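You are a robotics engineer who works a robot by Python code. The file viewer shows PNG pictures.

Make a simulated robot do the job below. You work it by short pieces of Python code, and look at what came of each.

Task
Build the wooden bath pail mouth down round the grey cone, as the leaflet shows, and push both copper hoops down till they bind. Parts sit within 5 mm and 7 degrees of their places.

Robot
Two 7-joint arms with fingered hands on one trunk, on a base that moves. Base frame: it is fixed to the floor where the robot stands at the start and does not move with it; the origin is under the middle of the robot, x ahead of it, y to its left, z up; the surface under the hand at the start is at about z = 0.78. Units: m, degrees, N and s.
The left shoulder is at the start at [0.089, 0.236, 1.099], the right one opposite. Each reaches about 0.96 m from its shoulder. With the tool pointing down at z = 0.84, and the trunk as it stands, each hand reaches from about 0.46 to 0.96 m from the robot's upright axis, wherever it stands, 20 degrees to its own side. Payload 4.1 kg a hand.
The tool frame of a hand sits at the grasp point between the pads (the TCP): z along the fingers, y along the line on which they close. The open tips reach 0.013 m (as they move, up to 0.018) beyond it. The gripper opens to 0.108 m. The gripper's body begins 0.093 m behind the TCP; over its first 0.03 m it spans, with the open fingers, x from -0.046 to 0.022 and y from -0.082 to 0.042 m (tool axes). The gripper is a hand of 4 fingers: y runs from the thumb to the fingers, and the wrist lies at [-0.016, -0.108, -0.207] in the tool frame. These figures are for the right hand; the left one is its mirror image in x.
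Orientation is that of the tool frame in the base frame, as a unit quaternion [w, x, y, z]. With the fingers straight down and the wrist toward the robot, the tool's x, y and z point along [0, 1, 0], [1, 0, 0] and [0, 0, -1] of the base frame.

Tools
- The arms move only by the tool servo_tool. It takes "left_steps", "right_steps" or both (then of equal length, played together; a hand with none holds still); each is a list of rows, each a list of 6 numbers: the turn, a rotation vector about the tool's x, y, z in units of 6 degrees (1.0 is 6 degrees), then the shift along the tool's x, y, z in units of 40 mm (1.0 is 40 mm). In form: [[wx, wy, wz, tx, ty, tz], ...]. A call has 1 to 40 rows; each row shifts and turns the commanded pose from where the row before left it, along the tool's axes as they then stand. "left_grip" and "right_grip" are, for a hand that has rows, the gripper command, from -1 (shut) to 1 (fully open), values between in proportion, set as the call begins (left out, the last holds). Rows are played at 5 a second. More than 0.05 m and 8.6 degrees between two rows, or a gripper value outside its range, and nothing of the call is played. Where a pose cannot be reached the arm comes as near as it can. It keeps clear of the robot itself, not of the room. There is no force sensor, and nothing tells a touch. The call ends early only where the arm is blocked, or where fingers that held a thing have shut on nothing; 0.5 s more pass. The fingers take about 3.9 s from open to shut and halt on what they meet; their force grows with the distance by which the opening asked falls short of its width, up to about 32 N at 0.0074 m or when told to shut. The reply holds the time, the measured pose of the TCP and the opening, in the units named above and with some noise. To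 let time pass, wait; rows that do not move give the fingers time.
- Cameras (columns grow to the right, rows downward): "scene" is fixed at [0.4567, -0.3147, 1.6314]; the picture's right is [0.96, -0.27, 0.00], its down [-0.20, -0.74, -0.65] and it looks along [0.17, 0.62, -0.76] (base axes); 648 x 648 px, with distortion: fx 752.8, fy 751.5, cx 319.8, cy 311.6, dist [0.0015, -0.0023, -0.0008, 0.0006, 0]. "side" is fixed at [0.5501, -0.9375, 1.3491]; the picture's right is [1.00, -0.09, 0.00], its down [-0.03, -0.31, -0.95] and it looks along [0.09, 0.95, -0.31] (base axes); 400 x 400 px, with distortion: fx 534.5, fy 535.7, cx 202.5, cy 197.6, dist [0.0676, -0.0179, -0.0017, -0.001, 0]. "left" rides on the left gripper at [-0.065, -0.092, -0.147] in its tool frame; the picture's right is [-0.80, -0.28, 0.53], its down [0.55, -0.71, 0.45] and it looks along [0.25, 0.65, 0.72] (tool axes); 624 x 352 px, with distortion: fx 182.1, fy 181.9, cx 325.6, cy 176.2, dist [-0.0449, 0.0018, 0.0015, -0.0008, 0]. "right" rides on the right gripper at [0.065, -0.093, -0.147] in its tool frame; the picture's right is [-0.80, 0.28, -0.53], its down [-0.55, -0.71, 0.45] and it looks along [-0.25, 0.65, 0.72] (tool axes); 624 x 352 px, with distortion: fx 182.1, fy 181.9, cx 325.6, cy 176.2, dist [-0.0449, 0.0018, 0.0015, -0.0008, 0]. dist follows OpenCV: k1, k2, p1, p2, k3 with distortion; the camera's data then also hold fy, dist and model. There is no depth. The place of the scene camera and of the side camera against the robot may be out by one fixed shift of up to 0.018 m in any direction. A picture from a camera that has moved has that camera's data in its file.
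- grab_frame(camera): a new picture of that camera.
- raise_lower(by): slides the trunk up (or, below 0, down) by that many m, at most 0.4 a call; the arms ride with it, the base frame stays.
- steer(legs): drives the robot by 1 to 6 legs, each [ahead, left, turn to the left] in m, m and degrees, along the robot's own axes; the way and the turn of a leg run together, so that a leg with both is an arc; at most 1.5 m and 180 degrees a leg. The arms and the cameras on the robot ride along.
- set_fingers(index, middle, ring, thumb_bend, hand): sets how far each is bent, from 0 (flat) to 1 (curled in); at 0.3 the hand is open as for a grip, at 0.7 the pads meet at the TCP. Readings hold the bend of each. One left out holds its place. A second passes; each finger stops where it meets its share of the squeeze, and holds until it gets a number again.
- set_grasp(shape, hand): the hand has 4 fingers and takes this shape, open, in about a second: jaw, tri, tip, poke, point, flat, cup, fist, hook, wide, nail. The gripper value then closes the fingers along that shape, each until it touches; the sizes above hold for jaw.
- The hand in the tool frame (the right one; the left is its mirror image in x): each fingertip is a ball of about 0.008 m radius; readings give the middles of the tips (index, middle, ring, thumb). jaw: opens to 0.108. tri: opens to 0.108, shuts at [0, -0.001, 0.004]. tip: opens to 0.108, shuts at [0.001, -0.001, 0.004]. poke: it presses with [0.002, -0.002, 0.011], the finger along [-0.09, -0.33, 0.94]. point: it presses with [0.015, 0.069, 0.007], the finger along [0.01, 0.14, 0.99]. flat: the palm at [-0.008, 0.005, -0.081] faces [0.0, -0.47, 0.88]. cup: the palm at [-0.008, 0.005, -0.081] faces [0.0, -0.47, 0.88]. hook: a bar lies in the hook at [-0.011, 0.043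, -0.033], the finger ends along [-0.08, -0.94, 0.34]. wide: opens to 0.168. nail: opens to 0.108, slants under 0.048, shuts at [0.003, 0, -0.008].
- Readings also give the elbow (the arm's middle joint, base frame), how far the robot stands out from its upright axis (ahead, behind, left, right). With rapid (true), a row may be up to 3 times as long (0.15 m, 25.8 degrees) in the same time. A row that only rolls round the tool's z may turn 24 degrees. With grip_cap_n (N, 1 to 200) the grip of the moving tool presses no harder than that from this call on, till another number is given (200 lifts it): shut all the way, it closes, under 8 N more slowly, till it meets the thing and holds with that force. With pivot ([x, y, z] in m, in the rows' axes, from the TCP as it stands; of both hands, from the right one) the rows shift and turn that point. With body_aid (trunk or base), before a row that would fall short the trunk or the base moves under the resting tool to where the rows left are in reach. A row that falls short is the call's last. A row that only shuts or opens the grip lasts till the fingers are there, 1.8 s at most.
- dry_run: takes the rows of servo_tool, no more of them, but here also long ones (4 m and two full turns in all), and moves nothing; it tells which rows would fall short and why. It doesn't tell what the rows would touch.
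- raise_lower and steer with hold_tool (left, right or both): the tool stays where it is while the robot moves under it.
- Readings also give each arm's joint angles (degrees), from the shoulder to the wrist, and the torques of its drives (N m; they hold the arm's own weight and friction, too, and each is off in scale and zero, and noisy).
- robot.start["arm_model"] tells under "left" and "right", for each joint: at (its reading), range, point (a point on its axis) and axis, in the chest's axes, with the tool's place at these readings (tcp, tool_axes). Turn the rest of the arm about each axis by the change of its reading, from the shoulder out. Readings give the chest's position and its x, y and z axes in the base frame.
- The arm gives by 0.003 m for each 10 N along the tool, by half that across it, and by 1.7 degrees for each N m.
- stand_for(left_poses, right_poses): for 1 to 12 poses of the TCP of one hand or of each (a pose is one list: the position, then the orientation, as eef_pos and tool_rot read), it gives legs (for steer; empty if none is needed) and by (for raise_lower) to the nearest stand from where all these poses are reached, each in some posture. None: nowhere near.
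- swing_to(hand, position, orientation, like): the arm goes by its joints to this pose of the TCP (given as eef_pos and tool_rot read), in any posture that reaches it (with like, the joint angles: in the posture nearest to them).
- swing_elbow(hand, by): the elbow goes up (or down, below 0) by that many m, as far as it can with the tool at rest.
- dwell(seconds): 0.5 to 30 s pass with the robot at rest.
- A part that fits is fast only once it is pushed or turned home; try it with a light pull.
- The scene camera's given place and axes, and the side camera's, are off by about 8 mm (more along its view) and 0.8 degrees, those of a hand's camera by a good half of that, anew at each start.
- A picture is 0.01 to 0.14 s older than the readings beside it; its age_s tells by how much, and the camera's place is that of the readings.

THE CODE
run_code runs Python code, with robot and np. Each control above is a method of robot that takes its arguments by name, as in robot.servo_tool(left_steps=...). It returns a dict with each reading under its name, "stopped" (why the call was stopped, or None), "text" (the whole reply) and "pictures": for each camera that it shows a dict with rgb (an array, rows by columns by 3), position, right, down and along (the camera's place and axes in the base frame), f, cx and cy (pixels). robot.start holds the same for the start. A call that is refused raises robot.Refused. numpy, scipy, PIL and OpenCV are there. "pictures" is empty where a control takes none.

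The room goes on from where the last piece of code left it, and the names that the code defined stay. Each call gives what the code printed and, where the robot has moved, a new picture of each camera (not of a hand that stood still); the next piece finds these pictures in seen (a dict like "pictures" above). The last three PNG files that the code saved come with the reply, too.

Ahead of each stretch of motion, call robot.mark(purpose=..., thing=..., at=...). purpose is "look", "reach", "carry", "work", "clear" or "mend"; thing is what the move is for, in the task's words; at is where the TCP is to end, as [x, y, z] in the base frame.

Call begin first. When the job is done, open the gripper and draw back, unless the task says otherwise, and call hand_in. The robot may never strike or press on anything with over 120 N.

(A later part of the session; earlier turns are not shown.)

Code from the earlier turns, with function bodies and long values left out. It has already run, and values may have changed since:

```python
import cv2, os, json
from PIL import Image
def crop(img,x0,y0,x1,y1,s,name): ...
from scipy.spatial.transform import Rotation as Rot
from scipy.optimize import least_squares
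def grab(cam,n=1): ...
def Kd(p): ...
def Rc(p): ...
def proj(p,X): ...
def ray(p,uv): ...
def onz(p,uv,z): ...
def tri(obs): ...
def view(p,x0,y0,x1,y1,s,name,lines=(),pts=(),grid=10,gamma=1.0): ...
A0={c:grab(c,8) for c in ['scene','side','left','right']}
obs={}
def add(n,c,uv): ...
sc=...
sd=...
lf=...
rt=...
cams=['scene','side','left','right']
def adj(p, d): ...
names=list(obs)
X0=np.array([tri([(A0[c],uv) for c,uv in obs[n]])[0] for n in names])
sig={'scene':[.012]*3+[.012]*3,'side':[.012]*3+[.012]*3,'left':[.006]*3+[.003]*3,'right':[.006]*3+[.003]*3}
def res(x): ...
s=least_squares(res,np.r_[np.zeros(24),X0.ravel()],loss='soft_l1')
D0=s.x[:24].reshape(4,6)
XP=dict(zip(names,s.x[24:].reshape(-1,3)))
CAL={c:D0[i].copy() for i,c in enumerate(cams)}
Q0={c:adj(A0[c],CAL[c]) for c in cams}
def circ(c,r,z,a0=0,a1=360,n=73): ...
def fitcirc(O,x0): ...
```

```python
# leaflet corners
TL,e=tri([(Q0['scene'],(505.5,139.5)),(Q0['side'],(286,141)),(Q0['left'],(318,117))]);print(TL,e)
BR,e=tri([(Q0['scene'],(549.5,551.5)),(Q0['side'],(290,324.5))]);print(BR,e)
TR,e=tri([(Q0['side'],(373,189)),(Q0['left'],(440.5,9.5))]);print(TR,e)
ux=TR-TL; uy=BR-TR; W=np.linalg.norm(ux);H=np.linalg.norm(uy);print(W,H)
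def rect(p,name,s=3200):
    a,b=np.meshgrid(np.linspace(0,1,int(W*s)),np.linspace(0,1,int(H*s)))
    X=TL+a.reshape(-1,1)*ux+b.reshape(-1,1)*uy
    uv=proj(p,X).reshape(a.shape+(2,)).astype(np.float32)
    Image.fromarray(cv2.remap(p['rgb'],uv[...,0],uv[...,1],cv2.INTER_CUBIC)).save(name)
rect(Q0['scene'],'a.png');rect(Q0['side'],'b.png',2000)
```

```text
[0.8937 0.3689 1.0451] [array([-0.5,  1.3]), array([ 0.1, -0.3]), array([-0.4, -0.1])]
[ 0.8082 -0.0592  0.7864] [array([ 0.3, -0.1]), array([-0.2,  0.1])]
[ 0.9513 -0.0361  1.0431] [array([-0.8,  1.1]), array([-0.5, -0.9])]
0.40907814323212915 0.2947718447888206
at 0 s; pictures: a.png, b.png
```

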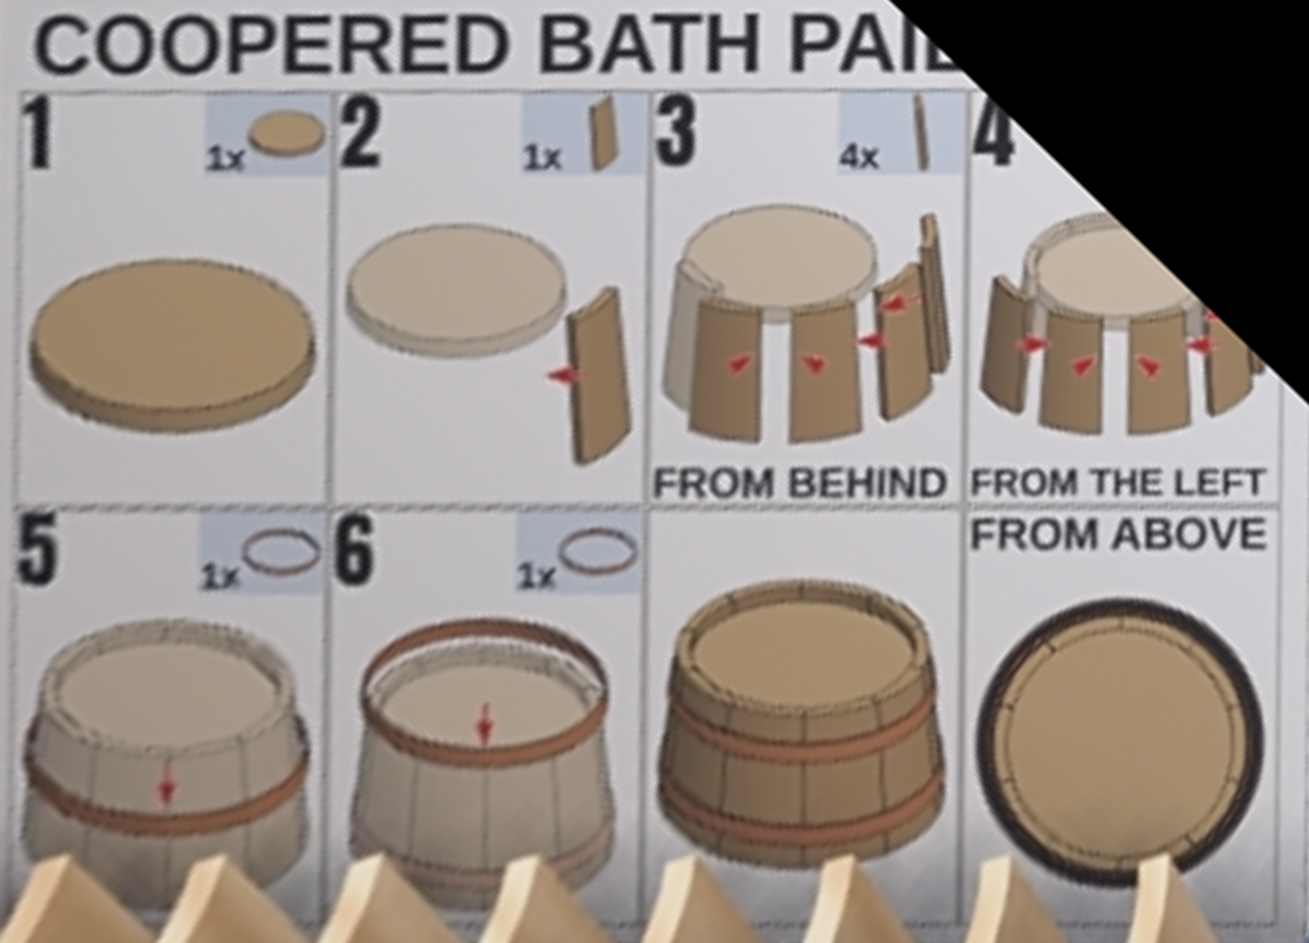

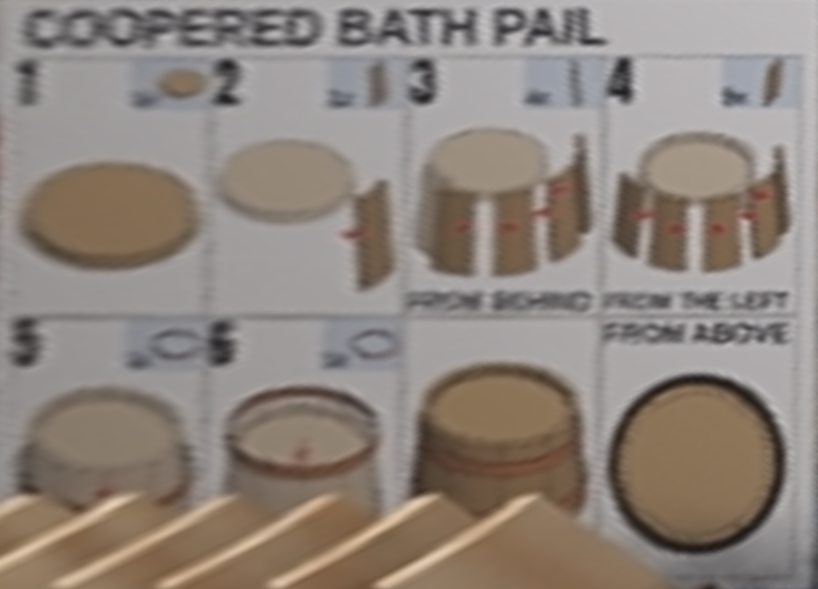

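```python
from scipy.ndimage import map_coordinates, gaussian_filter
def Rz(d): return Rot.from_euler('z',d,degrees=True).as_matrix()
def Ry(d): return Rot.from_euler('y',d,degrees=True).as_matrix()
def Rx(d): return Rot.from_euler('x',d,degrees=True).as_matrix()
# stave local: origin = top face, mid thickness, mid width; X outward, Z up.  shape: rm (mid radius on top), t, k, H, alpha
def spt(sh,a,s,d):
    rm,t,k,H,al=sh; a=np.radians(al)*np.asarray(a,float); d=np.asarray(d,float); r=rm+s*t/2+k*d
    a,r,d=np.broadcast_arrays(a,r,d)
    return np.stack([r*np.cos(a)-rm,r*np.sin(a),-d],-1)
def sR(po): return Rz(po[3])@Ry(po[4])@Rx(po[5])   # yaw, outward lean, side lean
def sW(po,L): return L@sR(po).T+po[:3]
def stave_lines(sh,po):
    a=np.linspace(-1,1,9);H=sh[3];L=[]
    for d in (0,H): L.append(np.r_[spt(sh,a,1,d),spt(sh,a[::-1],-1,d),spt(sh,a[:1],1,d)])
    for aa in (-1,1):
        for s in (-1,1): L.append(spt(sh,aa,s,[0,H]))
    return [sW(po,l) for l in L]
def stave_tris(sh,po):
    a=np.linspace(-1,1,5);H=sh[3]
    T=np.r_[spt(sh,a,1,0),spt(sh,a[::-1],-1,0)];B=np.r_[spt(sh,a,1,H),spt(sh,a[::-1],-1,H)];T=sW(po,T);B=sW(po,B);o=[]
    for i in range(10):
        j=(i+1)%10;o+=[[T[i],T[j],B[j]],[T[i],B[j],B[i]]]
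    for i in range(4): o+=[[T[i],T[i+1],T[8-i]],[T[i],T[8-i],T[9-i]]]
    return np.array(o)
def cone_tris(c,r0,z0,r1,z1,n=25):
    B=circ(c,r0,z0,n=n);T=circ(c,r1,z1,n=n);o=[]
    for i in range(n-1): o+=[[T[i],T[i+1],B[i+1]],[T[i],B[i+1],B[i]],[T[i],T[i+1],[c[0],c[1],z1]]]
    return np.array(o)
def visible(p,X,T,eps=0.0012):
    d=p['position']-X;L=np.linalg.norm(d,axis=1);d=d/L[:,None]
    e1=T[:,1]-T[:,0];e2=T[:,2]-T[:,0];h=np.cross(d[:,None],e2[None]);a=(h*e1).sum(-1);a[np.abs(a)<1e-14]=1e-14
    s=X[:,None]-T[None,:,0];u=(s*h).sum(-1)/a;q=np.cross(s,e1[None]);v=(q*d[:,None]).sum(-1)/a;t=(q*e2).sum(-1)/a
    return ~((u>=0)&(v>=0)&(u+v<=1)&(t>eps)).any(1)
def edge_meas(p,X,X2,rng=2.0,thr=5):
    u=proj(p,X);t=proj(p,X2)-u;t/=np.linalg.norm(t,axis=1,keepdims=True)+1e-12;n=np.c_[t[:,1],-t[:,0]]
    if 'spl' not in p:
        from scipy.ndimage import spline_filter
        im=p.get('rgbf',p['rgb']).astype(float); p['spl']=[spline_filter(gaussian_filter(im[...,c],0.4)) for c in range(3)]
    st=0.125;ss=np.arange(-rng-st,rng+st*1.5,st);w=np.array([-1,-.5,0,.5,1])
    pts=u[:,None,None]+ss[None,:,None,None]*n[:,None,None]+w[None,None,:,None]*t[:,None,None]
    pr=np.stack([map_coordinates(p['spl'][c],[pts[...,1],pts[...,0]],order=3,prefilter=False,mode='nearest').mean(2) for c in range(3)],-1)
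    g=np.linalg.norm(pr[:,2:]-pr[:,:-2],axis=-1)/(2*st)/np.sqrt(3);s2=ss[1:-1]
    pk=np.zeros_like(g,bool);pk[:,1:-1]=(g[:,1:-1]>=g[:,2:])&(g[:,1:-1]>=g[:,:-2])
    sco=np.where(pk,g*np.exp(-0.5*(s2/(rng*0.7))**2),0);i=sco.argmax(1);k=np.arange(len(u))
    ok=(sco[k,i]>0)&(g[k,i]>thr);i=np.clip(i,1,g.shape[1]-2)
    den=g[k,i-1]-2*g[k,i]+g[k,i+1];off=s2[i]+st*np.clip(0.5*(g[k,i-1]-g[k,i+1])/np.where(np.abs(den)<1e-9,-1e-9,den),-1,1)
    Hh,Ww=p['rgb'].shape[:2];cz=(X-p['position'])@Rc(p).T
    ok&=(u[:,0]>3)&(u[:,0]<Ww-4)&(u[:,1]>3)&(u[:,1]<Hh-4)&(cz[:,2]>0.02)&(np.hypot(cz[:,0],cz[:,1])<2.6*cz[:,2])
    return u+off[:,None]*n,n,ok,g[k,i]
def stave_samples(sh,dmax=0.07,bottom=False):
    a=np.linspace(-.85,.85,12);e=1e-3;A=[];B=[]
    for s in (1,-1): A.append(spt(sh,a,s,0));B.append(spt(sh,a+e,s,0))
    for aa in (-1,1):
        for s in (-.3,.3): A.append(spt(sh,[aa],s,0));B.append(spt(sh,[aa],s+e,0))
        d=np.linspace(0.005,dmax,12)
        for s in (1,-1): A.append(spt(sh,aa,s,d));B.append(spt(sh,aa,s,d+1e-4))
    if bottom:
        for s in (1,-1): A.append(spt(sh,a,s,sh[3]));B.append(spt(sh,a+e,s,sh[3]))
    return np.concatenate(A),np.concatenate(B)
SH=np.array([0.0705,0.007,0.095,0.1,18.])
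RK=[]
for i in range(10):
    m=(XP[f'n{i}']+XP[f'f{i}'])/2+Rz(-82.1)@[0.0034,0,0]; RK.append(np.r_[m,-82.1,0,0])
RK=np.array(RK)
L=sum([stave_lines(SH,po) for po in RK],[])
view(Q0['scene'],330,240,560,590,4,'a.png',lines=L,grid=0)
view(Q0['left'],360,70,530,220,8,'b.png',lines=L,grid=0)
view(Q0['right'],140,80,290,190,8,'c.png',lines=L,grid=0)
```

```text
at 0 s; pictures: a.png, b.png, c.png
```

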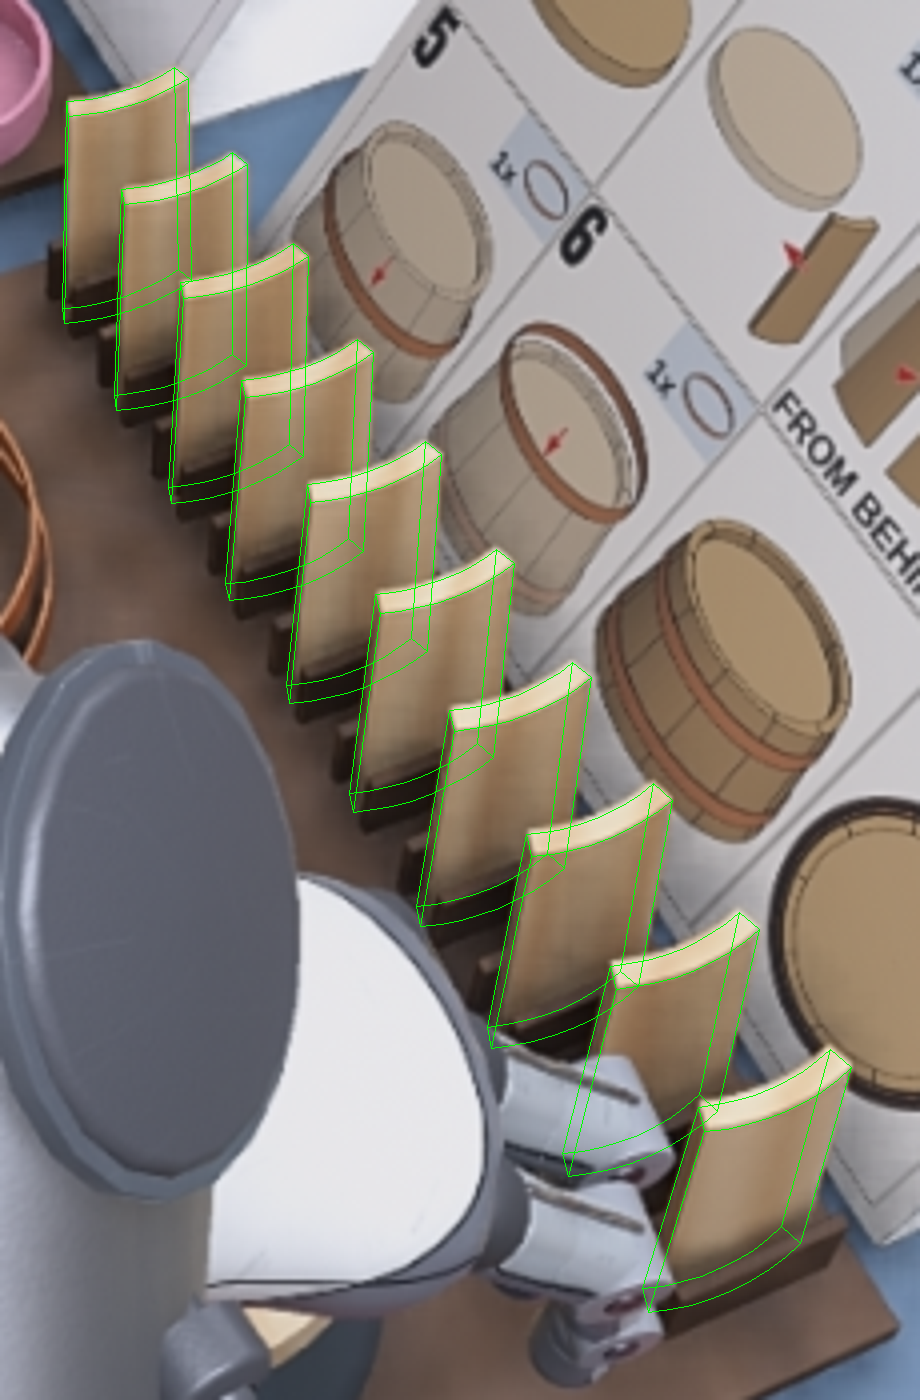

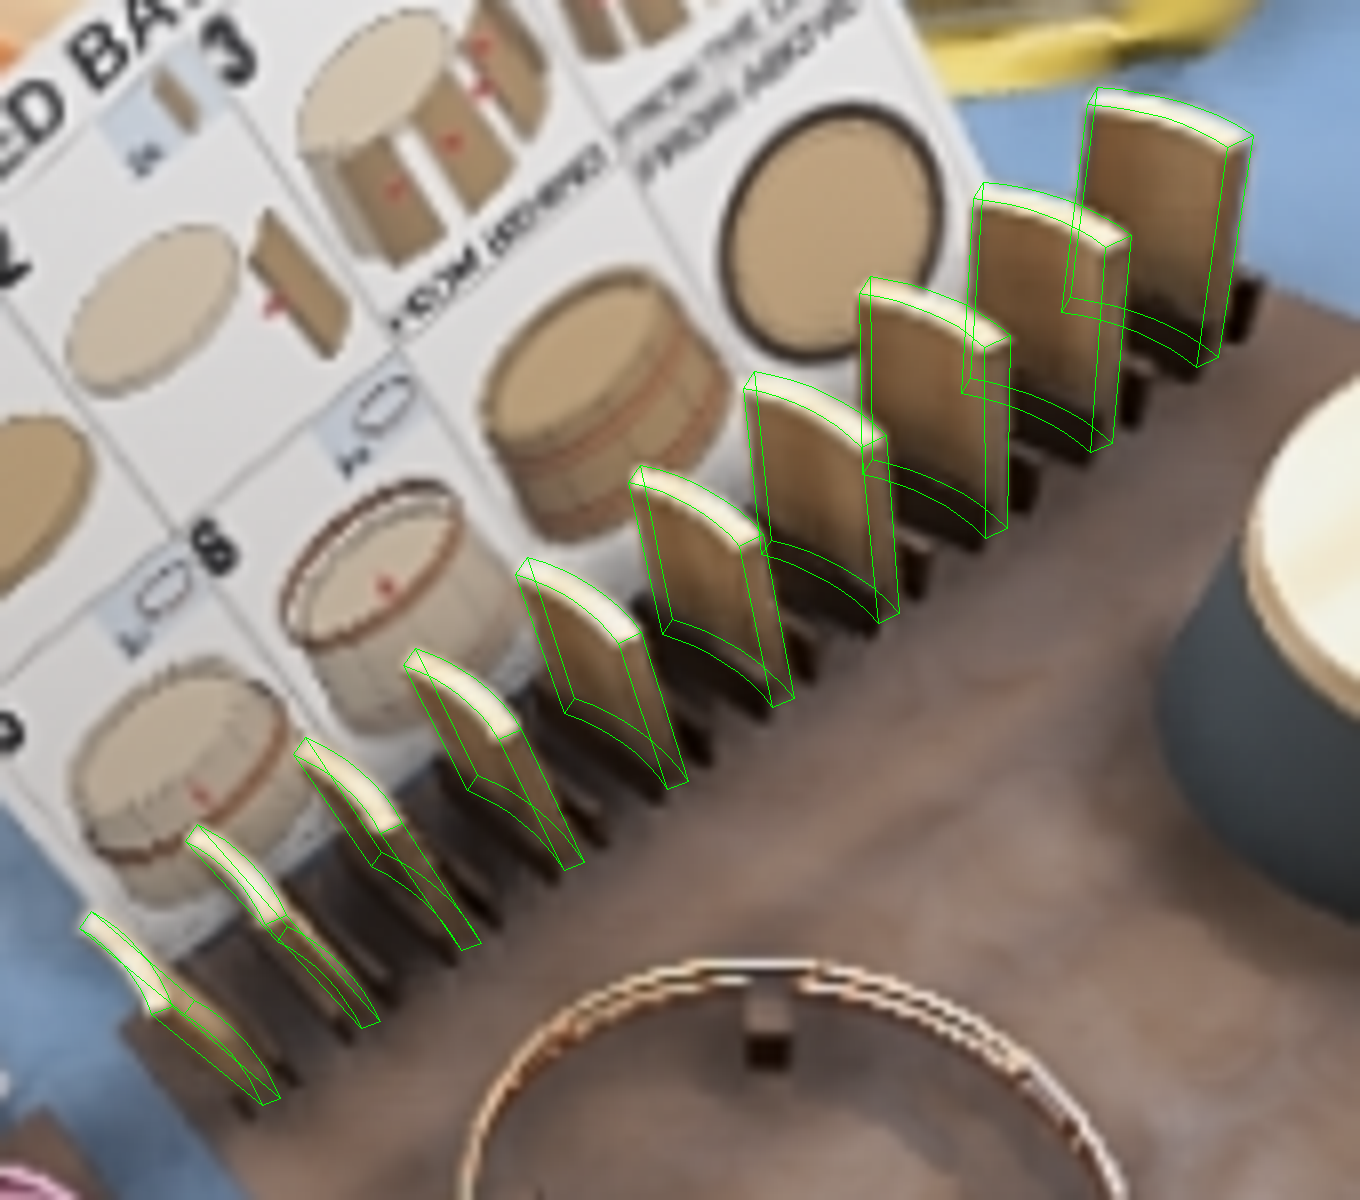

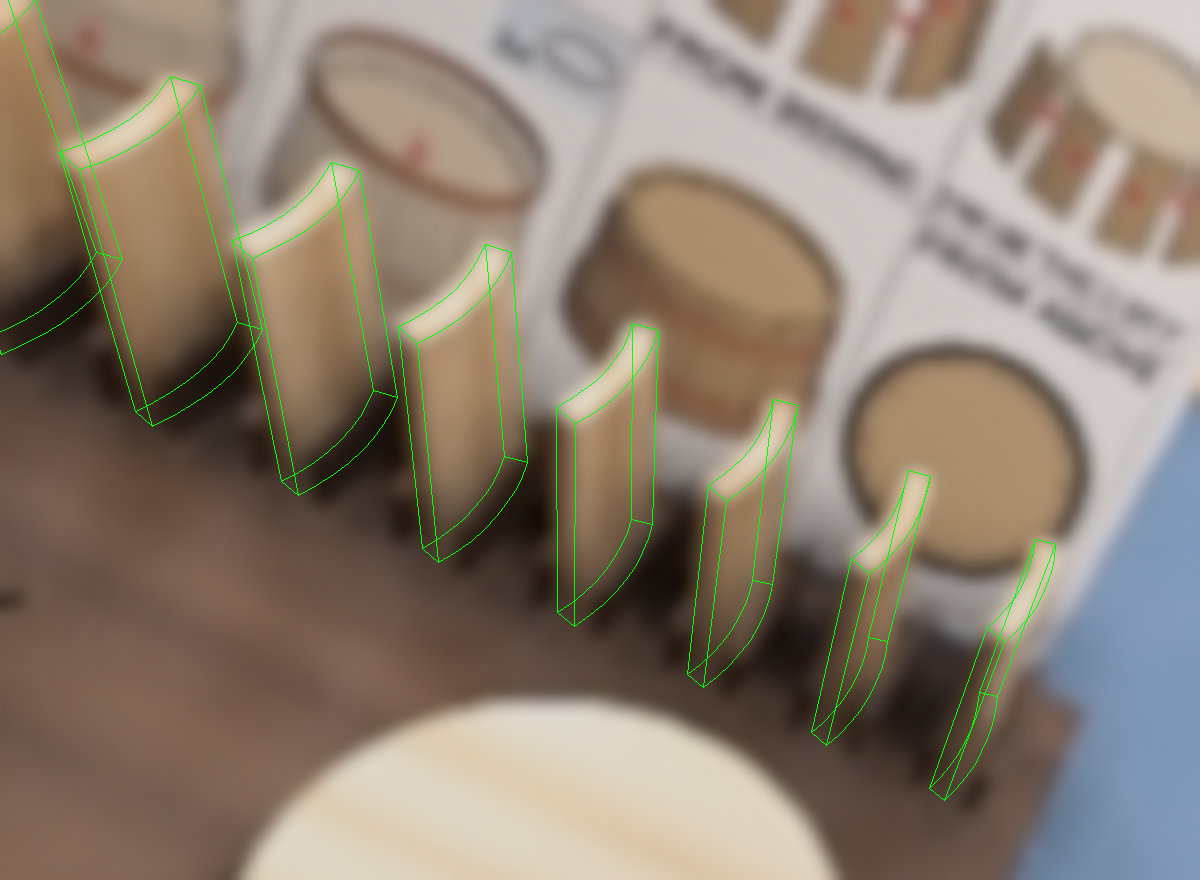

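```python
M=dict(yaw=7.9,zb=0.7915,sx=RK[0,0],sy=RK[0,1],pitch=0.0446,rm=0.0705,t=0.007,k=0.095,H=0.1005,al=18.,lean=0.,
       cx=0.5913,cy=-0.008,rd=0.0675,zd=0.8827,td=0.012,rc0=0.075,rc1=0.0675,
       hx=0.5572,hy=0.2418,r1=0.0769,z1=0.8399,r2=0.0824,z2=0.8124,hh=0.010,ht=0.0025,
       bx=0.5062,by=-0.1256,bw=0.2964,bl=0.4658)
def shp(m): return np.array([m['rm'],m['t'],m['k'],m['H'],m['al']])
def rackpose(m,i): return np.r_[np.array([m['sx'],m['sy'],m['zb']+m['H']])+Rz(m['yaw'])@[0,i*m['pitch'],0],m['yaw']-90,m['lean'],0]
def cpts(c,r,z,a): a=np.radians(a); return np.stack(np.broadcast_arrays(c[0]+r*np.cos(a),c[1]+r*np.sin(a),z),-1)
def scene_samples(m,cam,st):
    A=[];B=[];tag=[];sh=shp(m)
    def put(a,b,t): A.append(a);B.append(b);tag.extend([t]*len(a))
    a,b=stave_samples(sh)
    for i in st['rack']: po=rackpose(m,i);put(sW(po,a),sW(po,b),'rack')
    c=(m['cx'],m['cy']);an=np.arange(0,360,4.)
    if st.get('cone',True):
        put(cpts(c,m['rd'],m['zd'],an),cpts(c,m['rd'],m['zd'],an+.1),'disc')
        az=np.degrees(np.arctan2(cam[1]-M['cy'],cam[0]-M['cx']));dist=np.hypot(cam[1]-M['cy'],cam[0]-M['cx'])
        kk=(M['rc0']-M['rc1'])/(M['zd']-M['td']-M['zb']);cs=(M['rc0']-kk*(cam[2]-M['zb']))/dist
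        if cs<0.9:
            hw=np.degrees(np.arccos(cs));af=az+np.linspace(-hw+5,hw-5,40)
            put(cpts(c,m['rc0'],m['zb'],af),cpts(c,m['rc0'],m['zb'],af+.1),'cone0')
            if dist/(cam[2]-M['zd'])>0.6:
                af=az+np.linspace(-60,60,25);put(cpts(c,m['rc1'],m['zd']-m['td'],af),cpts(c,m['rc1'],m['zd']-m['td'],af+.1),'cone1')
                f=np.linspace(.1,.9,12)
                for sg in(-1,1): put(*[cpts(c,m['rc0']+(m['rc1']-m['rc0'])*ff,m['zb']+(m['zd']-m['td']-m['zb'])*ff,az+sg*hw) for ff in (f,f+.001)],'conesil')
    c=(m['hx'],m['hy']);az=np.degrees(np.arctan2(cam[1]-M['hy'],cam[0]-M['hx']));dist=np.hypot(cam[1]-M['hy'],cam[0]-M['hx'])
    if dist/(cam[2]-0.83)>0.55:
      for j in st.get('hoops',(1,2)):
        r,z=m[f'r{j}'],m[f'z{j}'];dk=m['k']*m['hh']
        for base,sg in ((az,1),(az+180,-1)):
            af=base+np.linspace(-75,75,40)
            put(cpts(c,r-sg*m['ht']/2,z,af),cpts(c,r-sg*m['ht']/2,z,af+.1),f'hoop{j}')
            put(cpts(c,r+dk+sg*m['ht']/2,z-m['hh'],af),cpts(c,r+dk+sg*m['ht']/2,z-m['hh'],af+.1),f'hoop{j}')
    o=np.array([m['bx'],m['by'],m['zb']]);R=Rz(m['yaw']);f=np.linspace(.03,.97,30)[:,None];lc=R.T@(cam-np.array([M['bx'],M['by'],0]))
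    for p0,p1 in (((0,0),(1,0)),((0,1),(.8,1)),((0,0),(0,1))):
        p0=o+R@[p0[0]*m['bw'],p0[1]*m['bl'],0];p1=o+R@[p1[0]*m['bw'],p1[1]*m['bl'],0]
        put(p0+f*(p1-p0),p0+(f+1e-3)*(p1-p0),'board')
    return np.concatenate(A),np.concatenate(B),np.array(tag)
def scene_tris(m,st):
    T=[stave_tris(shp(m),rackpose(m,i)) for i in st['rack']]+[stave_tris(shp(m),po) for po in st.get('placed',[])]
    T.append(cone_tris((m['cx'],m['cy']),m['rc0']-.001,m['zb'],m['rd']-.001,m['zd']-.0003)); return np.concatenate(T)
def bundle(frames,free,M,CAL,iters=4,rngs=(2.5,2,1.5,1.5),prior={},verbose=True):
    cs=sorted({f['cam'] for f in frames});m=dict(M);cal={c:CAL[c].copy() for c in CAL}
    hf=[i for i,f in enumerate(frames) if f['cam'] in('left','right')];E=np.zeros((len(hf),6))
    sc=np.array([0.5 if k in('yaw','al','lean') else 0.005 if k=='k' else 0.001 for k in free])
    def unpack(x):
        mm=dict(m);mm.update(zip(free,x[:len(free)]*sc));cc=dict(cal);n=len(free)
        for i,c in enumerate(cs): cc[c]=x[n+6*i:n+6*i+6]*1e-3
        return mm,cc,x[n+6*len(cs):].reshape(-1,6)*1e-3
    def camof(i,cc,E): f=frames[i];return adj(f['p'],cc[f['cam']]+(E[hf.index(i)] if i in hf else 0))
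    for it in range(iters):
        me=[]
        for i,f in enumerate(frames):
            q=camof(i,cal,E);A,B,tag=scene_samples(m,f['p']['position'],f['st']);u,n,ok,g=edge_meas(q,A,B,rngs[min(it,len(rngs)-1)]);f['p']['spl']=q['spl']
            ok&=visible(q,A,scene_tris(m,f['st']))
            if f.get('mask') is not None:
                ui=np.clip(np.round(np.nan_to_num(u)).astype(int),0,[f['mask'].shape[1]-1,f['mask'].shape[0]-1]);ok&=f['mask'][ui[:,1],ui[:,0]]==0
            me.append((u[ok],n[ok],ok,np.clip(g[ok]/25,0.2,1),tag[ok]))
        def fun(x,parts=False):
            mm,cc,EE=unpack(x);r=[]
            for i,(f,(u,n,ok,w,tg)) in enumerate(zip(frames,me)):
                A=scene_samples(mm,f['p']['position'],f['st'])[0][ok];e=((proj(camof(i,cc,EE),A)-u)*n).sum(1)
                if parts: r.append(e);continue
                e=e/0.3; r.append(0.4*w*np.sign(e)*np.sqrt(np.log1p(e*e)))
            if parts: return r
            for c in cs: r.append(cc[c]/sig[c])
            r.append((EE/[.002,.002,.002,.0004,.0004,.0004]).ravel())
            r.append([(mm[k]-v[0])/v[1] for k,v in prior.items()])
            return np.concatenate(r)
        x0=np.r_[np.array([m[k] for k in free])/sc,np.concatenate([cal[c] for c in cs])*1e3,E.ravel()*1e3]
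        s=least_squares(lambda d:fun(x0+d),np.zeros(len(x0)),max_nfev=8,diff_step=None,method='trf');m,cal,E=unpack(x0+s.x)
    if verbose:
        for f,e,mm in zip(frames,fun(x0+s.x,True),me): print(f['cam'],len(e),{str(t):round(float(np.median(np.abs(e[mm[4]==t]))),2) for t in np.unique(mm[4])})
        print({k:round(float(m[k]),4) for k in free});[print(c,cal[c]) for c in cs];print(E)
    return m,cal
def polymask(shape,polys):
    mk=np.zeros(shape[:2],np.uint8)
    for P in polys: cv2.fillPoly(mk,[np.array(P,np.int32)],1)
    return mk
st0=dict(rack=list(range(10)))
FR=[dict(cam=c,p=A0[c],st=st0) for c in cams]
FR[0]['mask']=polymask((648,648),[[(60,648),(60,380),(145,350),(203,365),(205,379),(310,383),(340,403),(375,395),(408,455),(440,465),(460,497),(500,500),(502,590),(405,590),(403,648)]])
import time;t0=time.time()
free=[k for k in M if k not in('bw',)]
M,CAL=bundle(FR,free,M,CAL,prior={'ht':(0.0025,0.001)});print(time.time()-t0)
```

```text
scene 802 {'board': 0.1, 'cone0': 0.14, 'hoop1': 0.14, 'hoop2': 0.12, 'rack': 0.11}
side 902 {'board': 0.17, 'cone0': 0.07, 'cone1': 0.1, 'conesil': 0.22, 'disc': 0.08, 'hoop1': 0.25, 'hoop2': 0.44, 'rack': 0.12}
left 851 {'board': 0.3, 'cone0': 0.11, 'cone1': 0.1, 'conesil': 0.16, 'disc': 0.1, 'rack': 0.15}
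right 1025 {'board': 0.28, 'cone0': 0.1, 'disc': 0.23, 'hoop1': 0.18, 'hoop2': 0.22, 'rack': 0.22}
{'yaw': 7.7283, 'zb': 0.7939, 'sx': 0.7548, 'sy': -0.0468, 'pitch': 0.0444, 'rm': 0.0653, 't': 0.0081, 'k': 0.0971, 'H': 0.0992, 'al': 19.154, 'lean': -0.2519, 'cx': 0.5898, 'cy': -0.0074, 'rd': 0.0669, 'zd': 0.8842, 'td': 0.012, 'rc0': 0.0746, 'rc1': 0.0676, 'hx': 0.5564, 'hy': 0.2437, 'r1': 0.0753, 'z1': 0.8406, 'r2': 0.0804, 'z2': 0.8132, 'hh': 0.0102, 'ht': 0.0004, 'bx': 0.5028, 'by': -0.1248, 'bl': 0.4654}
left [ 0.0002  0.0055 -0.0002 -0.0018  0.0005 -0.0056]
right [-0.0011 -0.0034  0.0028 -0.0013 -0.0004  0.0056]
scene [ 0.0035 -0.0007  0.0042  0.002   0.0076 -0.014 ]
side [-0.0043  0.0078  0.0001  0.0003  0.0064  0.0143]
[[ 0.      0.0006 -0.     -0.      0.     -0.0001]
 [-0.0001 -0.0004  0.0003 -0.     -0.      0.0001]]
25.41096782684326
at 0 s; pictures: none, as the robot has not moved
```

```python
def q2R(q): return Rot.from_quat([q[1],q[2],q[3],q[0]]).as_matrix()
def R2q(R): q=Rot.from_matrix(R).as_quat(); return [float(q[3]),float(q[0]),float(q[1]),float(q[2])]
RD=np.array([[0,1,0],[1,0,0],[0,0,-1.]]).T
def Rh(psi,pitch=0,roll=0): return Rz(psi)@RD@Rx(pitch)@Ry(roll)
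last=robot.start
def meas(h,r=None): r=r or last; return np.array(r[h+'_eef_pos'],float),q2R(r[h+'_tool_rot'])
CMD={h:meas(h) for h in('left','right')}
def torows(start,poses):
    p,R=start;o=[]
    for p2,R2 in poses:
        o.append([float(v) for v in np.r_[np.degrees(Rot.from_matrix(R.T@R2).as_rotvec())/6,R.T@(np.array(p2)-p)/0.04]]);p,R=np.array(p2),R2
    return o
C=np.array([M['cx'],M['cy'],0])
def atang(phi,r,z): return np.array([M['cx']+r*np.cos(np.radians(phi)),M['cy']+r*np.sin(np.radians(phi)),z])
def dry(h,poses): return robot.dry_run(**{h+'_steps':torows(CMD[h],poses)})
for h,off in (('left',0),('right',0),('right',180),('left',180)):
    psi0=-82+off
    for i in (0,9):
        P=[(rackpose(M,i)[:3]+[0,0,.12],Rh(psi0)),(rackpose(M,i)[:3],Rh(psi0))]
        print(h,off,'rack',i,dry(h,P)['text'])
    for sg in (1,-1):
        P=[(atang(ps-off,.07,.9),Rh(ps)) for ps in -10+sg*36*np.arange(0,6)]
        print(h,off,'dir',sg,dry(h,P)['text'])
```

```text
left 0 rack 0 every row is in reach
left fingertips at the last pose, as now bent (base frame): [[0.753, -0.109, 0.89], [0.772, -0.107, 0.89], [0.79, -0.105, 0.894], [0.752, 0.014, 0.892]]
left 0 rack 9 every row is in reach
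left fingertips at the last pose, as now bent (base frame): [[0.699, 0.287, 0.89], [0.718, 0.289, 0.89], [0.736, 0.291, 0.894], [0.698, 0.41, 0.892]]
left 0 dir 1 left hand would fall short: row 5, 6 (row 5: the arm would meet the robot's body; short by 0.022 m and 18.0 degrees; another posture of the arm reaches the last pose; with body_aid the robot looks for a place from which the rows are in reach)
left fingertips at the last pose, as now bent (base frame): [[0.461, 0.023, 0.897], [0.457, 0.005, 0.897], [0.454, -0.013, 0.901], [0.578, -0.013, 0.899]]
left 0 dir -1 every row is in reach
left fingertips at the last pose, as now bent (base frame): [[0.461, 0.024, 0.897], [0.457, 0.005, 0.897], [0.454, -0.013, 0.901], [0.578, -0.013, 0.899]]
right 0 rack 0 every row is in reach
right fingertips at the last pose, as now bent (base frame): [[0.772, -0.106, 0.889], [0.753, -0.109, 0.889], [0.736, -0.112, 0.893], [0.739, 0.013, 0.891]]
right 0 rack 9 right hand would fall short: row 1, 2 (row 1: the arm would meet the robot's body; short by 0.195 m and 29.0 degrees; no clear posture reaches the last pose from here; it does with the base 0.212 m ahead and 0.212 to the left; with body_aid the robot looks for a place from which the rows are in reach)
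right fingertips at the last pose, as now bent (base frame): [[0.718, 0.291, 0.89], [0.7, 0.287, 0.89], [0.682, 0.284, 0.894], [0.685, 0.409, 0.892]]
right 0 dir 1 right hand would fall short: row 3, 4, 5, 6 (row 3: joint 7 at its end (1 is at the shoulder); short by 0.007 m and 6.0 degrees; another posture of the arm reaches the last pose; with body_aid the robot looks for a place from which the rows are in reach)
right fingertips at the last pose, as now bent (base frame): [[0.459, 0.006, 0.896], [0.461, 0.025, 0.896], [0.465, 0.043, 0.9], [0.582, 0.001, 0.898]]
right 0 dir -1 every row is in reach
right fingertips at the last pose, as now bent (base frame): [[0.459, 0.007, 0.896], [0.462, 0.026, 0.896], [0.465, 0.043, 0.9], [0.582, 0.001, 0.898]]
right 180 rack 0 right hand would fall short: row 1, 2 (row 1: joint 7 at its end (1 is at the shoulder); short by 0.149 m and 55.0 degrees; another posture of the arm reaches the last pose; with body_aid the robot looks for a place from which the rows are in reach)
right fingertips at the last pose, as now bent (base frame): [[0.737, 0.013, 0.889], [0.756, 0.016, 0.889], [0.774, 0.019, 0.893], [0.77, -0.106, 0.891]]
right 180 rack 9 right hand would fall short: row 1, 2 (row 1: joint 7 at its end (1 is at the shoulder); short by 0.235 m and 43.0 degrees; no clear posture reaches the last pose from here; it does with the base 0.2 m ahead and 0.0 to the left; with body_aid the robot looks for a place from which the rows are in reach)
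right fingertips at the last pose, as now bent (base frame): [[0.683, 0.409, 0.89], [0.702, 0.412, 0.89], [0.72, 0.415, 0.894], [0.716, 0.29, 0.892]]
right 180 dir 1 right hand would fall short: row 6 (row 6: joint 3, 5 at its end (1 is at the shoulder); short by 0.021 m and 18.0 degrees; another posture of the arm reaches the last pose; with body_aid the robot looks for a place from which the rows are in reach)
right fingertips at the last pose, as now bent (base frame): [[0.597, -0.018, 0.896], [0.599, 0.001, 0.896], [0.602, 0.019, 0.9], [0.72, -0.023, 0.898]]
right 180 dir -1 right hand would fall short: row 5, 6 (row 5: joint 3, 6 at its end (1 is at the shoulder); short by 0.016 m and 14.0 degrees; another posture of the arm reaches the last pose; with body_aid the robot looks for a place from which the rows are in reach)
right fingertips at the last pose, as now bent (base frame): [[0.597, -0.018, 0.896], [0.599, 0.001, 0.896], [0.602, 0.019, 0.9], [0.72, -0.023, 0.898]]
left 180 rack 0 left hand would fall short: row 1, 2 (row 1: joint 6 at its end (1 is at the shoulder); short by 0.044 m and 8.0 degrees; no clear posture reaches the last pose from here; it does with the base 0.071 m ahead and -0.071 to the left; it does with the tool turned by [-18.0, -24.0, 0.0] degrees about the base axes; with body_aid the robot looks for a place from which the rows are in reach)
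left fingertips at the last pose, as now bent (base frame): [[0.754, 0.014, 0.89], [0.735, 0.013, 0.89], [0.717, 0.01, 0.894], [0.755, -0.109, 0.892]]
left 180 rack 9 every row is in reach
left fingertips at the last pose, as now bent (base frame): [[0.7, 0.411, 0.89], [0.681, 0.409, 0.89], [0.663, 0.406, 0.894], [0.701, 0.288, 0.892]]
left 180 dir 1 left hand would fall short: row 3, 4, 5, 6 (row 3: the arm would meet the other arm; short by 0.021 m and 17.0 degrees; no clear posture reaches the last pose from here; it does with the base 0.1 m ahead and 0.0 to the left; it does with the tool turned by [-3.0, -15.0, 0.0] degrees about the base axes; with body_aid the robot looks for a place from which the rows are in reach)
left fingertips at the last pose, as now bent (base frame): [[0.599, 0.0, 0.897], [0.594, -0.019, 0.897], [0.591, -0.037, 0.901], [0.716, -0.037, 0.899]]
left 180 dir -1 left hand would fall short: row 6 (row 6: joint 6 at its end (1 is at the shoulder); short by 0.007 m and 6.0 degrees; no clear posture reaches the last pose from here; it does with the base 0.1 m ahead and 0.0 to the left; it does with the tool turned by [-3.0, -15.0, 0.0] degrees about the base axes; with body_aid the robot looks for a place from which the rows are in reach)
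left fingertips at the last pose, as now bent (base frame): [[0.599, -0.001, 0.897], [0.594, -0.019, 0.897], [0.591, -0.037, 0.901], [0.716, -0.038, 0.899]]
at 0 s; pictures: scene, side
```

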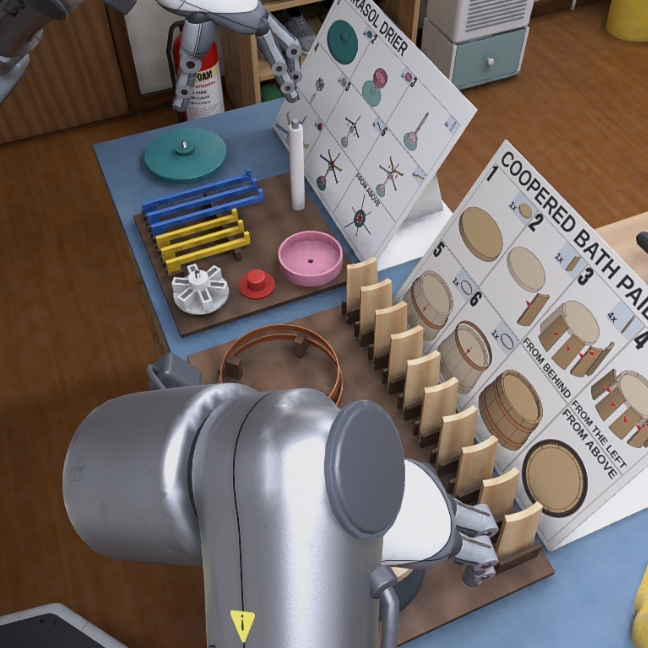

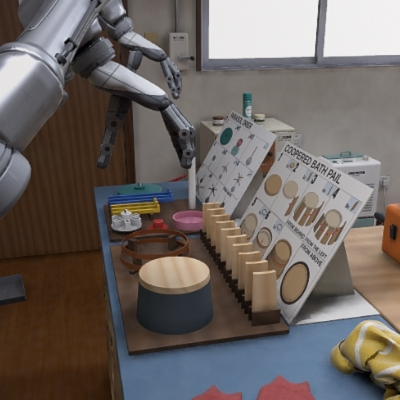

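```python
AM=robot.start['arm_model']
def fk(h,q,r=None,pts=False):
    r=r or last;a=AM[h];R=np.eye(3);t=np.zeros(3);P=[]
    for i in range(7):
        ax=np.array(a['axis'][i]);ax=ax/np.linalg.norm(ax);pt=np.array(a['point'][i]);P.append(R@pt+t)
        Ri=Rot.from_rotvec(ax*np.radians(q[i]-a['at'][i])).as_matrix();t=t+R@(pt-Ri@pt);R=R@Ri
    Cc=np.array(r['chest axes']).T;cp=np.array(r['chest position'])
    p=Cc@(R@a['tcp']+t)+cp;Rt=Cc@R@np.array(a['tool_axes']).T
    if pts: return np.array(P)@Cc.T+cp
    return p,Rt
def ik(h,p,R,q0,w=0.02):
    rg=np.array(AM[h]['range']);mid=rg.mean(1);hw=(rg[:,1]-rg[:,0])/2
    def f(q):
        pp,RR=fk(h,q);return np.r_[(pp-p)*1000,np.degrees(Rot.from_matrix(R.T@RR).as_rotvec())*3,w*(q-q0),0.8*((q-mid)/hw)**4]
    s=least_squares(f,np.clip(q0,rg[:,0]+.1,rg[:,1]-.1),bounds=(rg[:,0],rg[:,1]),max_nfev=40);return s.x,np.linalg.norm(s.fun[:6])
for h in('left','right'): print(fk(h,last[h+'_joint angles'])[0],last[h+'_eef_pos'])
np.set_printoptions(precision=4,suppress=True,linewidth=160)
h='left';q=np.array(last['left_joint angles'])
for ps in (-30,-60,-82): q,e=ik(h,rackpose(M,4)[:3],Rh(ps),q)
qr=q.copy();print('rack',q.round(),e,fk(h,q,pts=True)[3])
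for sg in(1,-1):
    q=qr.copy()
    for ps in -82+sg*36*np.arange(0,7 if sg>0 else 6):
        q,e=ik(h,atang(ps,.07,.89),Rh(ps),q);q2,e2=ik(h,atang(ps,.07,1.0),Rh(ps),q);print(ps,q.round(),round(e,1),fk(h,q,pts=True)[3].round(2),q2.round(),round(e2,1))
h='right';q0=np.array(last['right_joint angles'])
for sg in(1,-1):
    q=q0.copy()
    for ps in -10+sg*36*np.arange(0,4 if sg>0 else 8):
        q,e=ik(h,atang(ps,.07,.89),Rh(ps),q);print('R',ps,q.round(),round(e,1),fk(h,q,pts=True)[3].round(2))
```

```text
[0.5483 0.3844 1.1675] [0.5537, 0.3863, 1.1642]
[ 0.538  -0.1497  1.141 ] [0.5415, -0.1486, 1.1397]
rack [ 66.  39. -39.  77.  92. -81. -38.] 0.010301535373255245 [0.4324 0.3877 1.0193]
-82 [ 65.  27. -47. 103.  75. -77.  -4.] 0.0 [0.44 0.31 0.98] [ 76.  29. -43. 101.  85. -81.  -0.] 0.0
-46 [ 62.  25. -48. 106.  51. -82.  32.] 0.0 [0.44 0.31 0.96] [ 74.  28. -44. 105.  62. -87.  35.] 0.0
-10 [ 63.  24. -52. 106.  35. -97.  65.] 0.0 [0.44 0.3  0.96] [  76.   29.  -50.  107.   49. -101.   68.] 0.0
26 [  69.   26.  -60.  106.   38. -114.  101.] 0.0 [0.45 0.3  0.99] [  86.   33.  -63.  107.   58. -113.  106.] 0.0
62 [  88.   32.  -80.  106.   73. -115.  150.] 0.0 [0.47 0.3  1.12] [ 106.   36.  -86.  105.   89. -110.  147.] 0.0
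98 [ 125.   20. -123.   98.  125.  -81.  172.] 0.0 [0.41 0.16 1.31] [ 134.   24. -121.   95.  132.  -89.  165.] 0.0
134 [ 132.    7. -139.   84.  164.  -79.  172.] 19.0 [0.38 0.07 1.32] [ 140.   13. -136.   83.  164.  -91.  172.] 16.5
-82 [ 65.  27. -47. 103.  75. -77.  -4.] 0.0 [0.44 0.31 0.98] [ 76.  29. -43. 101.  85. -81.  -0.] 0.0
-118 [ 67.  25. -44.  97.  97. -87. -39.] 0.0 [0.45 0.3  0.99] [ 78.  27. -41.  95. 106. -90. -34.] 0.0
-154 [  73.   24.  -49.   92.  113. -101.  -69.] 0.0 [0.46 0.28 1.02] [  85.   28.  -48.   89.  125. -102.  -66.] 0.0
-190 [  82.   26.  -61.   90.  122. -112. -102.] 0.0 [0.47 0.28 1.08] [  96.   31.  -65.   86.  136. -112. -103.] 0.0
-226 [  92.   28.  -78.   93.  119. -115. -139.] 0.0 [0.47 0.27 1.14] [ 109.   32.  -84.   90.  132. -115. -144.] 0.0
-262 [  95.   30.  -85.  101.  101. -115. -172.] 4.3 [0.47 0.27 1.16] [ 109.   34.  -85.  101.  112. -115. -172.] 16.5
R -10 [  83.   36.  -66.   91. -127.   89. -101.] 0.0 [ 0.46 -0.34  1.1 ]
R 26 [  81.   38.  -65.   90. -117.   68. -135.] 0.0 [ 0.46 -0.35  1.09]
R 62 [  90.   41.  -83.   87.  -90.   44. -172.] 12.7 [ 0.46 -0.35  1.15]
R 98 [ 130.   17. -141.   82. -145.  -42. -100.] 0.0 [ 0.4  -0.14  1.33]
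R -10 [  83.   36.  -66.   91. -127.   89. -101.] 0.0 [ 0.46 -0.34  1.1 ]
R -46 [  90.   34.  -75.   87. -119.  105.  -67.] 0.0 [ 0.47 -0.31  1.14]
R -82 [ 97.  31. -87.  80. -97. 111. -33.] 0.0 [ 0.47 -0.28  1.17]
R -118 [100.  29. -97.  75. -72. 110.  -2.] 0.0 [ 0.47 -0.26  1.19]
R -154 [ 100.   29. -101.   72.  -51.  102.   29.] 0.0 [ 0.47 -0.26  1.18]
R -190 [  97.   31. -100.   73.  -38.   87.   59.] 0.0 [ 0.47 -0.28  1.17]
R -226 [  96.   35. -100.   77.  -33.   66.   86.] 0.0 [ 0.46 -0.31  1.17]
R -262 [ 100.   38. -106.   83.  -33.   41.  115.] 0.0 [ 0.46 -0.32  1.2 ]
at 0 s; pictures: none, as the robot has not moved
```

```python
from scipy.ndimage import gaussian_filter1d
def dense(way,blend=0.02,n=1200):
    """way: rows [x,y,z,psi,pitch,roll]; polyline with rounded corners"""
    W=np.array(way,float);sc=np.array([1,1,1,.002,.002,.002]);out=[W[0]]
    for i in range(1,len(W)-1):
        a=W[i-1]-W[i];b=W[i+1]-W[i];la=np.linalg.norm(a*sc);lb=np.linalg.norm(b*sc)
        bl=blend[i-1] if np.ndim(blend) else blend
        p0=W[i]+a*min(.5,bl/max(la,1e-9));p2=W[i]+b*min(.5,bl/max(lb,1e-9))
        for t in np.linspace(0,1,21): out.append((1-t)**2*p0+2*t*(1-t)*W[i]+t*t*p2)
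    out.append(W[-1]);out=np.array(out);s=np.r_[0,np.cumsum(np.linalg.norm(np.diff(out,axis=0)*sc,axis=1)+1e-12)]
    ss=np.linspace(0,s[-1],n);return np.stack([np.interp(ss,s,out[:,j]) for j in range(6)],1)
def timed(way,blend=0.02,v=0.18,w=38,acc=0.25,n=None):
    Dn=dense(way,blend);d=np.diff(Dn,axis=0)
    ds=np.maximum(np.linalg.norm(d[:,:3],axis=1),np.linalg.norm(d[:,3:],axis=1)*v/w)+1e-12;s=np.r_[0,np.cumsum(ds)];sm=(s[1:]+s[:-1])/2
    vel=np.minimum(v,np.sqrt(2*acc*np.minimum(sm,s[-1]-sm)));t=np.r_[0,np.cumsum(ds/vel)]
    n=n or max(1,int(np.ceil(t[-1]*5)));tt=np.linspace(0,t[-1],n+1)[1:]
    return np.stack([np.interp(tt,t,Dn[:,j]) for j in range(6)],1)
def P6(w): return np.array(w[:3],float),Rh(*w[3:])
CUR={h:np.r_[CMD[h][0],0,0,0] for h in CMD}
def gv(w): return float(np.clip(-1+2*w/0.108,-1,1))
LOG=[]
def report(r,hs):
    for h in hs:
        p,R=meas(h,r);print(h,'pos',p,'err mm',((p-CMD[h][0])*1e3).round(1),'rot err',np.degrees(Rot.from_matrix(R@CMD[h][1].T).as_rotvec()).round(2),'w',r[h+'_width'],'q',r[h+'_joint angles'])
        print('   tips',r[h+'_fingertips'],'bend',r[h+'_bend'],'tq',r[h+'_joint torques'])
    print('clock',r['clock'],'stopped',r['stopped'],'chest',r['chest position'])
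def play(T,grip={},**kw):
    global last
    args=dict(kw)
    for h,tr in T.items(): args[h+'_steps']=torows(CMD[h],[P6(w) for w in tr])
    for h,g in grip.items(): args[h+'_grip']=g
    r=robot.servo_tool(**args);last=r
    for h,tr in T.items(): CMD[h]=P6(tr[-1]);CUR[h]=np.array(tr[-1],float)
    LOG.append({k:v for k,v in r.items() if k!='pictures'});report(r,T)
    if r['stopped']: print(r['text'])
    return r
def dryT(T): return robot.dry_run(**{h+'_steps':torows(CMD[h],[P6(w) for w in tr]) for h,tr in T.items()})['text']
PIT=5.
pre=np.r_[rackpose(M,9)[:3]+[0,0,0.045],M['yaw']-90,PIT,0]
TL_=timed([CUR['left'],pre+[0,0,.05,0,0,0],pre],blend=.05)
park=np.array([0.37,-0.42,1.10,0,0,0])
TR_=timed([CUR['right'],park],n=len(TL_))
print(len(TL_),dryT({'left':TL_,'right':TR_}))
q,e=ik('right',*P6(park),np.array(last['right_joint angles']));print(q,e,fk('right',q,pts=True))
q,e=ik('left',*P6(pre),np.array(last['left_joint angles']));print(q,e,fk('left',q,pts=True))
print('pole top',tri([(Q0['scene'],(296,122)),(Q0['side'],(191.5,156))]))
```

```text
16 every row is in reach
left fingertips at the last pose, as now bent (base frame): [[0.699, 0.288, 0.93], [0.718, 0.289, 0.93], [0.735, 0.291, 0.934], [0.698, 0.41, 0.943]]
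right fingertips at the last pose, as now bent (base frame): [[0.431, -0.411, 1.096], [0.432, -0.43, 1.096], [0.432, -0.448, 1.1], [0.309, -0.427, 1.097]]
[ 100.7711  128.1351  -74.7074  125.2715  -74.4606   72.6873 -157.7934] 0.02783997458513931 [[ 0.0698 -0.1669  1.088 ]
 [ 0.0912 -0.2329  1.1127]
 [ 0.0509 -0.3376  1.137 ]
 [-0.017  -0.5884  1.2101]
 [ 0.0828 -0.5774  1.2558]
 [ 0.2618 -0.4362  1.307 ]
 [ 0.2949 -0.4362  1.2631]]
[ 61.1014  52.454  -24.762   74.0022  94.7358 -99.7661 -51.5153] 0.02794971294830162 [[0.0698 0.1644 1.088 ]
 [0.0888 0.2347 1.0987]
 [0.1709 0.3114 1.075 ]
 [0.3831 0.4738 1.037 ]
 [0.4859 0.4647 1.0755]
 [0.7049 0.4406 1.1537]
 [0.7089 0.4117 1.1071]]
pole top (array([0.6745, 0.6072, 0.9507]), [array([-0.9,  0.4]), array([ 0.5, -0.2])])
at 0 s; pictures: scene, side
```

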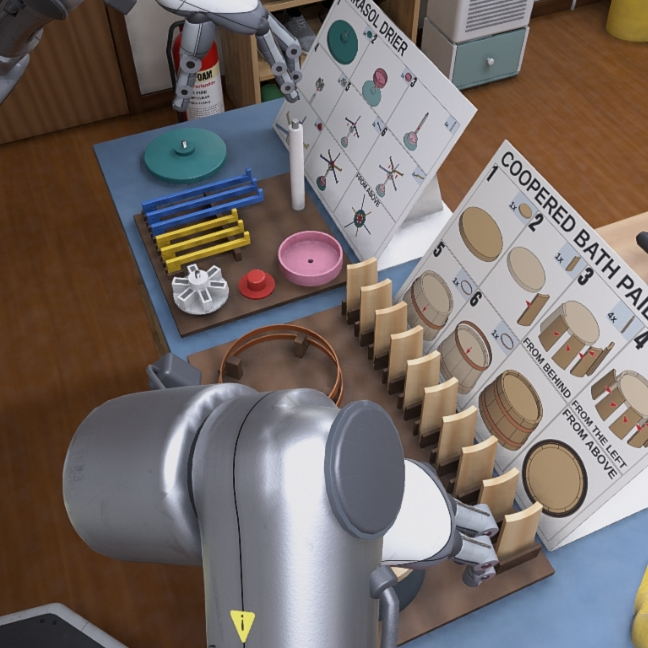

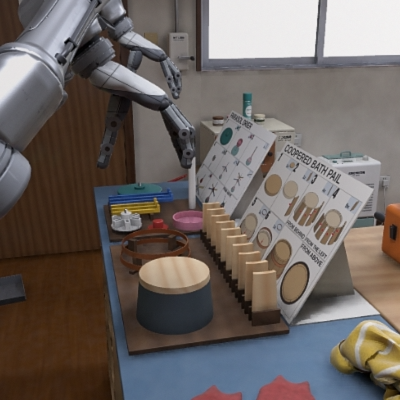

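```python
PIT=-5.
pre=np.r_[rackpose(M,9)[:3]+[0,0,0.035],M['yaw']-90,PIT,0]
TL_=timed([CUR['left'],pre+[0,0,.05,0,0,0],pre],blend=.05)
park=np.array([0.39,-0.34,1.02,0,0,0])
TR_=timed([CUR['right'],park],n=len(TL_))
t=dryT({'left':TL_,'right':TR_});print(t)
assert t.startswith('every')
robot.mark(purpose='reach',thing='stave',at=[float(v) for v in pre[:3]])
last=robot.set_grasp(shape='tri',hand='left');print(last['text'])
r=play({'left':TL_,'right':TR_},{'left':gv(0.024)})
```

```text
every row is in reach
left fingertips at the last pose, as now bent (base frame): [[0.699, 0.287, 0.931], [0.718, 0.289, 0.931], [0.735, 0.292, 0.935], [0.698, 0.41, 0.922]]
right fingertips at the last pose, as now bent (base frame): [[0.451, -0.331, 1.016], [0.452, -0.35, 1.016], [0.452, -0.368, 1.02], [0.329, -0.347, 1.017]]
clock: 0.9
left_eef_pos: [0.5538, 0.3865, 1.1641]
left_tool_rot: [0.0, 0.707, 0.707, -0.002]
left_width: 0.1054
left_shape: tri
left_bend: [0.3, 0.3, 0.94, 0.31]
left_fingertips: [[-0.0095, 0.0611, 0.0046], [0.0098, 0.0622, 0.0041], [0.0268, -0.0078, -0.0574], [0.0065, -0.0611, 0.0022]]
left_joint angles: [60.7, 81.1, -12.7, 119.5, 85.2, -103.3, 48.5]
left_joint torques: [15.57, 10.66, 7.76, -2.05, -1.24, 0.49, 0.04]
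left_elbow: [0.256, 0.5763, 1.1458]
right_eef_pos: [0.5415, -0.1484, 1.14]
right_tool_rot: [0.0, 0.707, 0.707, -0.001]
right_width: 0.1077
right_shape: jaw
right_bend: [0.3, 0.3, 0.3, 0.3]
right_fingertips: [[0.0083, 0.0606, 0.004], [-0.0098, 0.0612, 0.0042], [-0.028, 0.0618, -0.0004], [-0.0074, -0.0612, 0.0017]]
right_joint angles: [92.5, 62.1, -44.2, 107.9, -100.2, 103.5, -117.8]
right_joint torques: [13.61, 6.81, 7.89, -5.31, 0.12, -0.64, 0.04]
right_elbow: [0.3745, -0.4639, 1.2179]
trunk travel left (down, up): [-0.595, 0.345]
robot x, y, heading: [0.0022, 0.0007, -0.1]
stands out: [0.635, 0.289, 0.66, 0.543]
chest position: [0.0038, -0.0003, 1.0877]
chest axes: [[1.0, 0.0, -0.0037], [0.0, 1.0, -0.0008], [0.0037, 0.0008, 1.0]]
left pos [0.7006 0.3502 0.9293] err mm [-0.4  0.7  1.2] rot err [ 0.28  0.13 -0.04] w 0.0243 q [57.0, 53.4, -20.3, 73.1, 100.9, -96.3, -54.6]
   tips [[-0.0085, 0.02, 0.0047], [0.0097, 0.0205, 0.0038], [0.0276, -0.0071, -0.0596], [0.0007, -0.0199, 0.0025]] bend [0.61, 0.61, 0.95, 0.61] tq [23.49, 13.33, 8.09, 3.88, 0.01, 0.4, 0.02]
right pos [ 0.3901 -0.3395  1.02  ] err mm [0.1 0.5 0. ] rot err [-0.08  0.08  0.  ] w 0.1077 q [61.5, 121.3, -44.9, 137.5, -84.6, 57.9, -134.4]
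   tips [[0.0083, 0.0606, 0.004], [-0.0098, 0.0612, 0.0042], [-0.028, 0.0618, -0.0004], [-0.0074, -0.0612, 0.0017]] bend [0.3, 0.3, 0.3, 0.3] tq [3.67, 10.02, 7.1, -6.83, 0.61, -0.94, 0.14]
clock 5.2 stopped None chest [0.0037, 0.0, 1.0885]
at 5 s; pictures: scene, right, left, side
```

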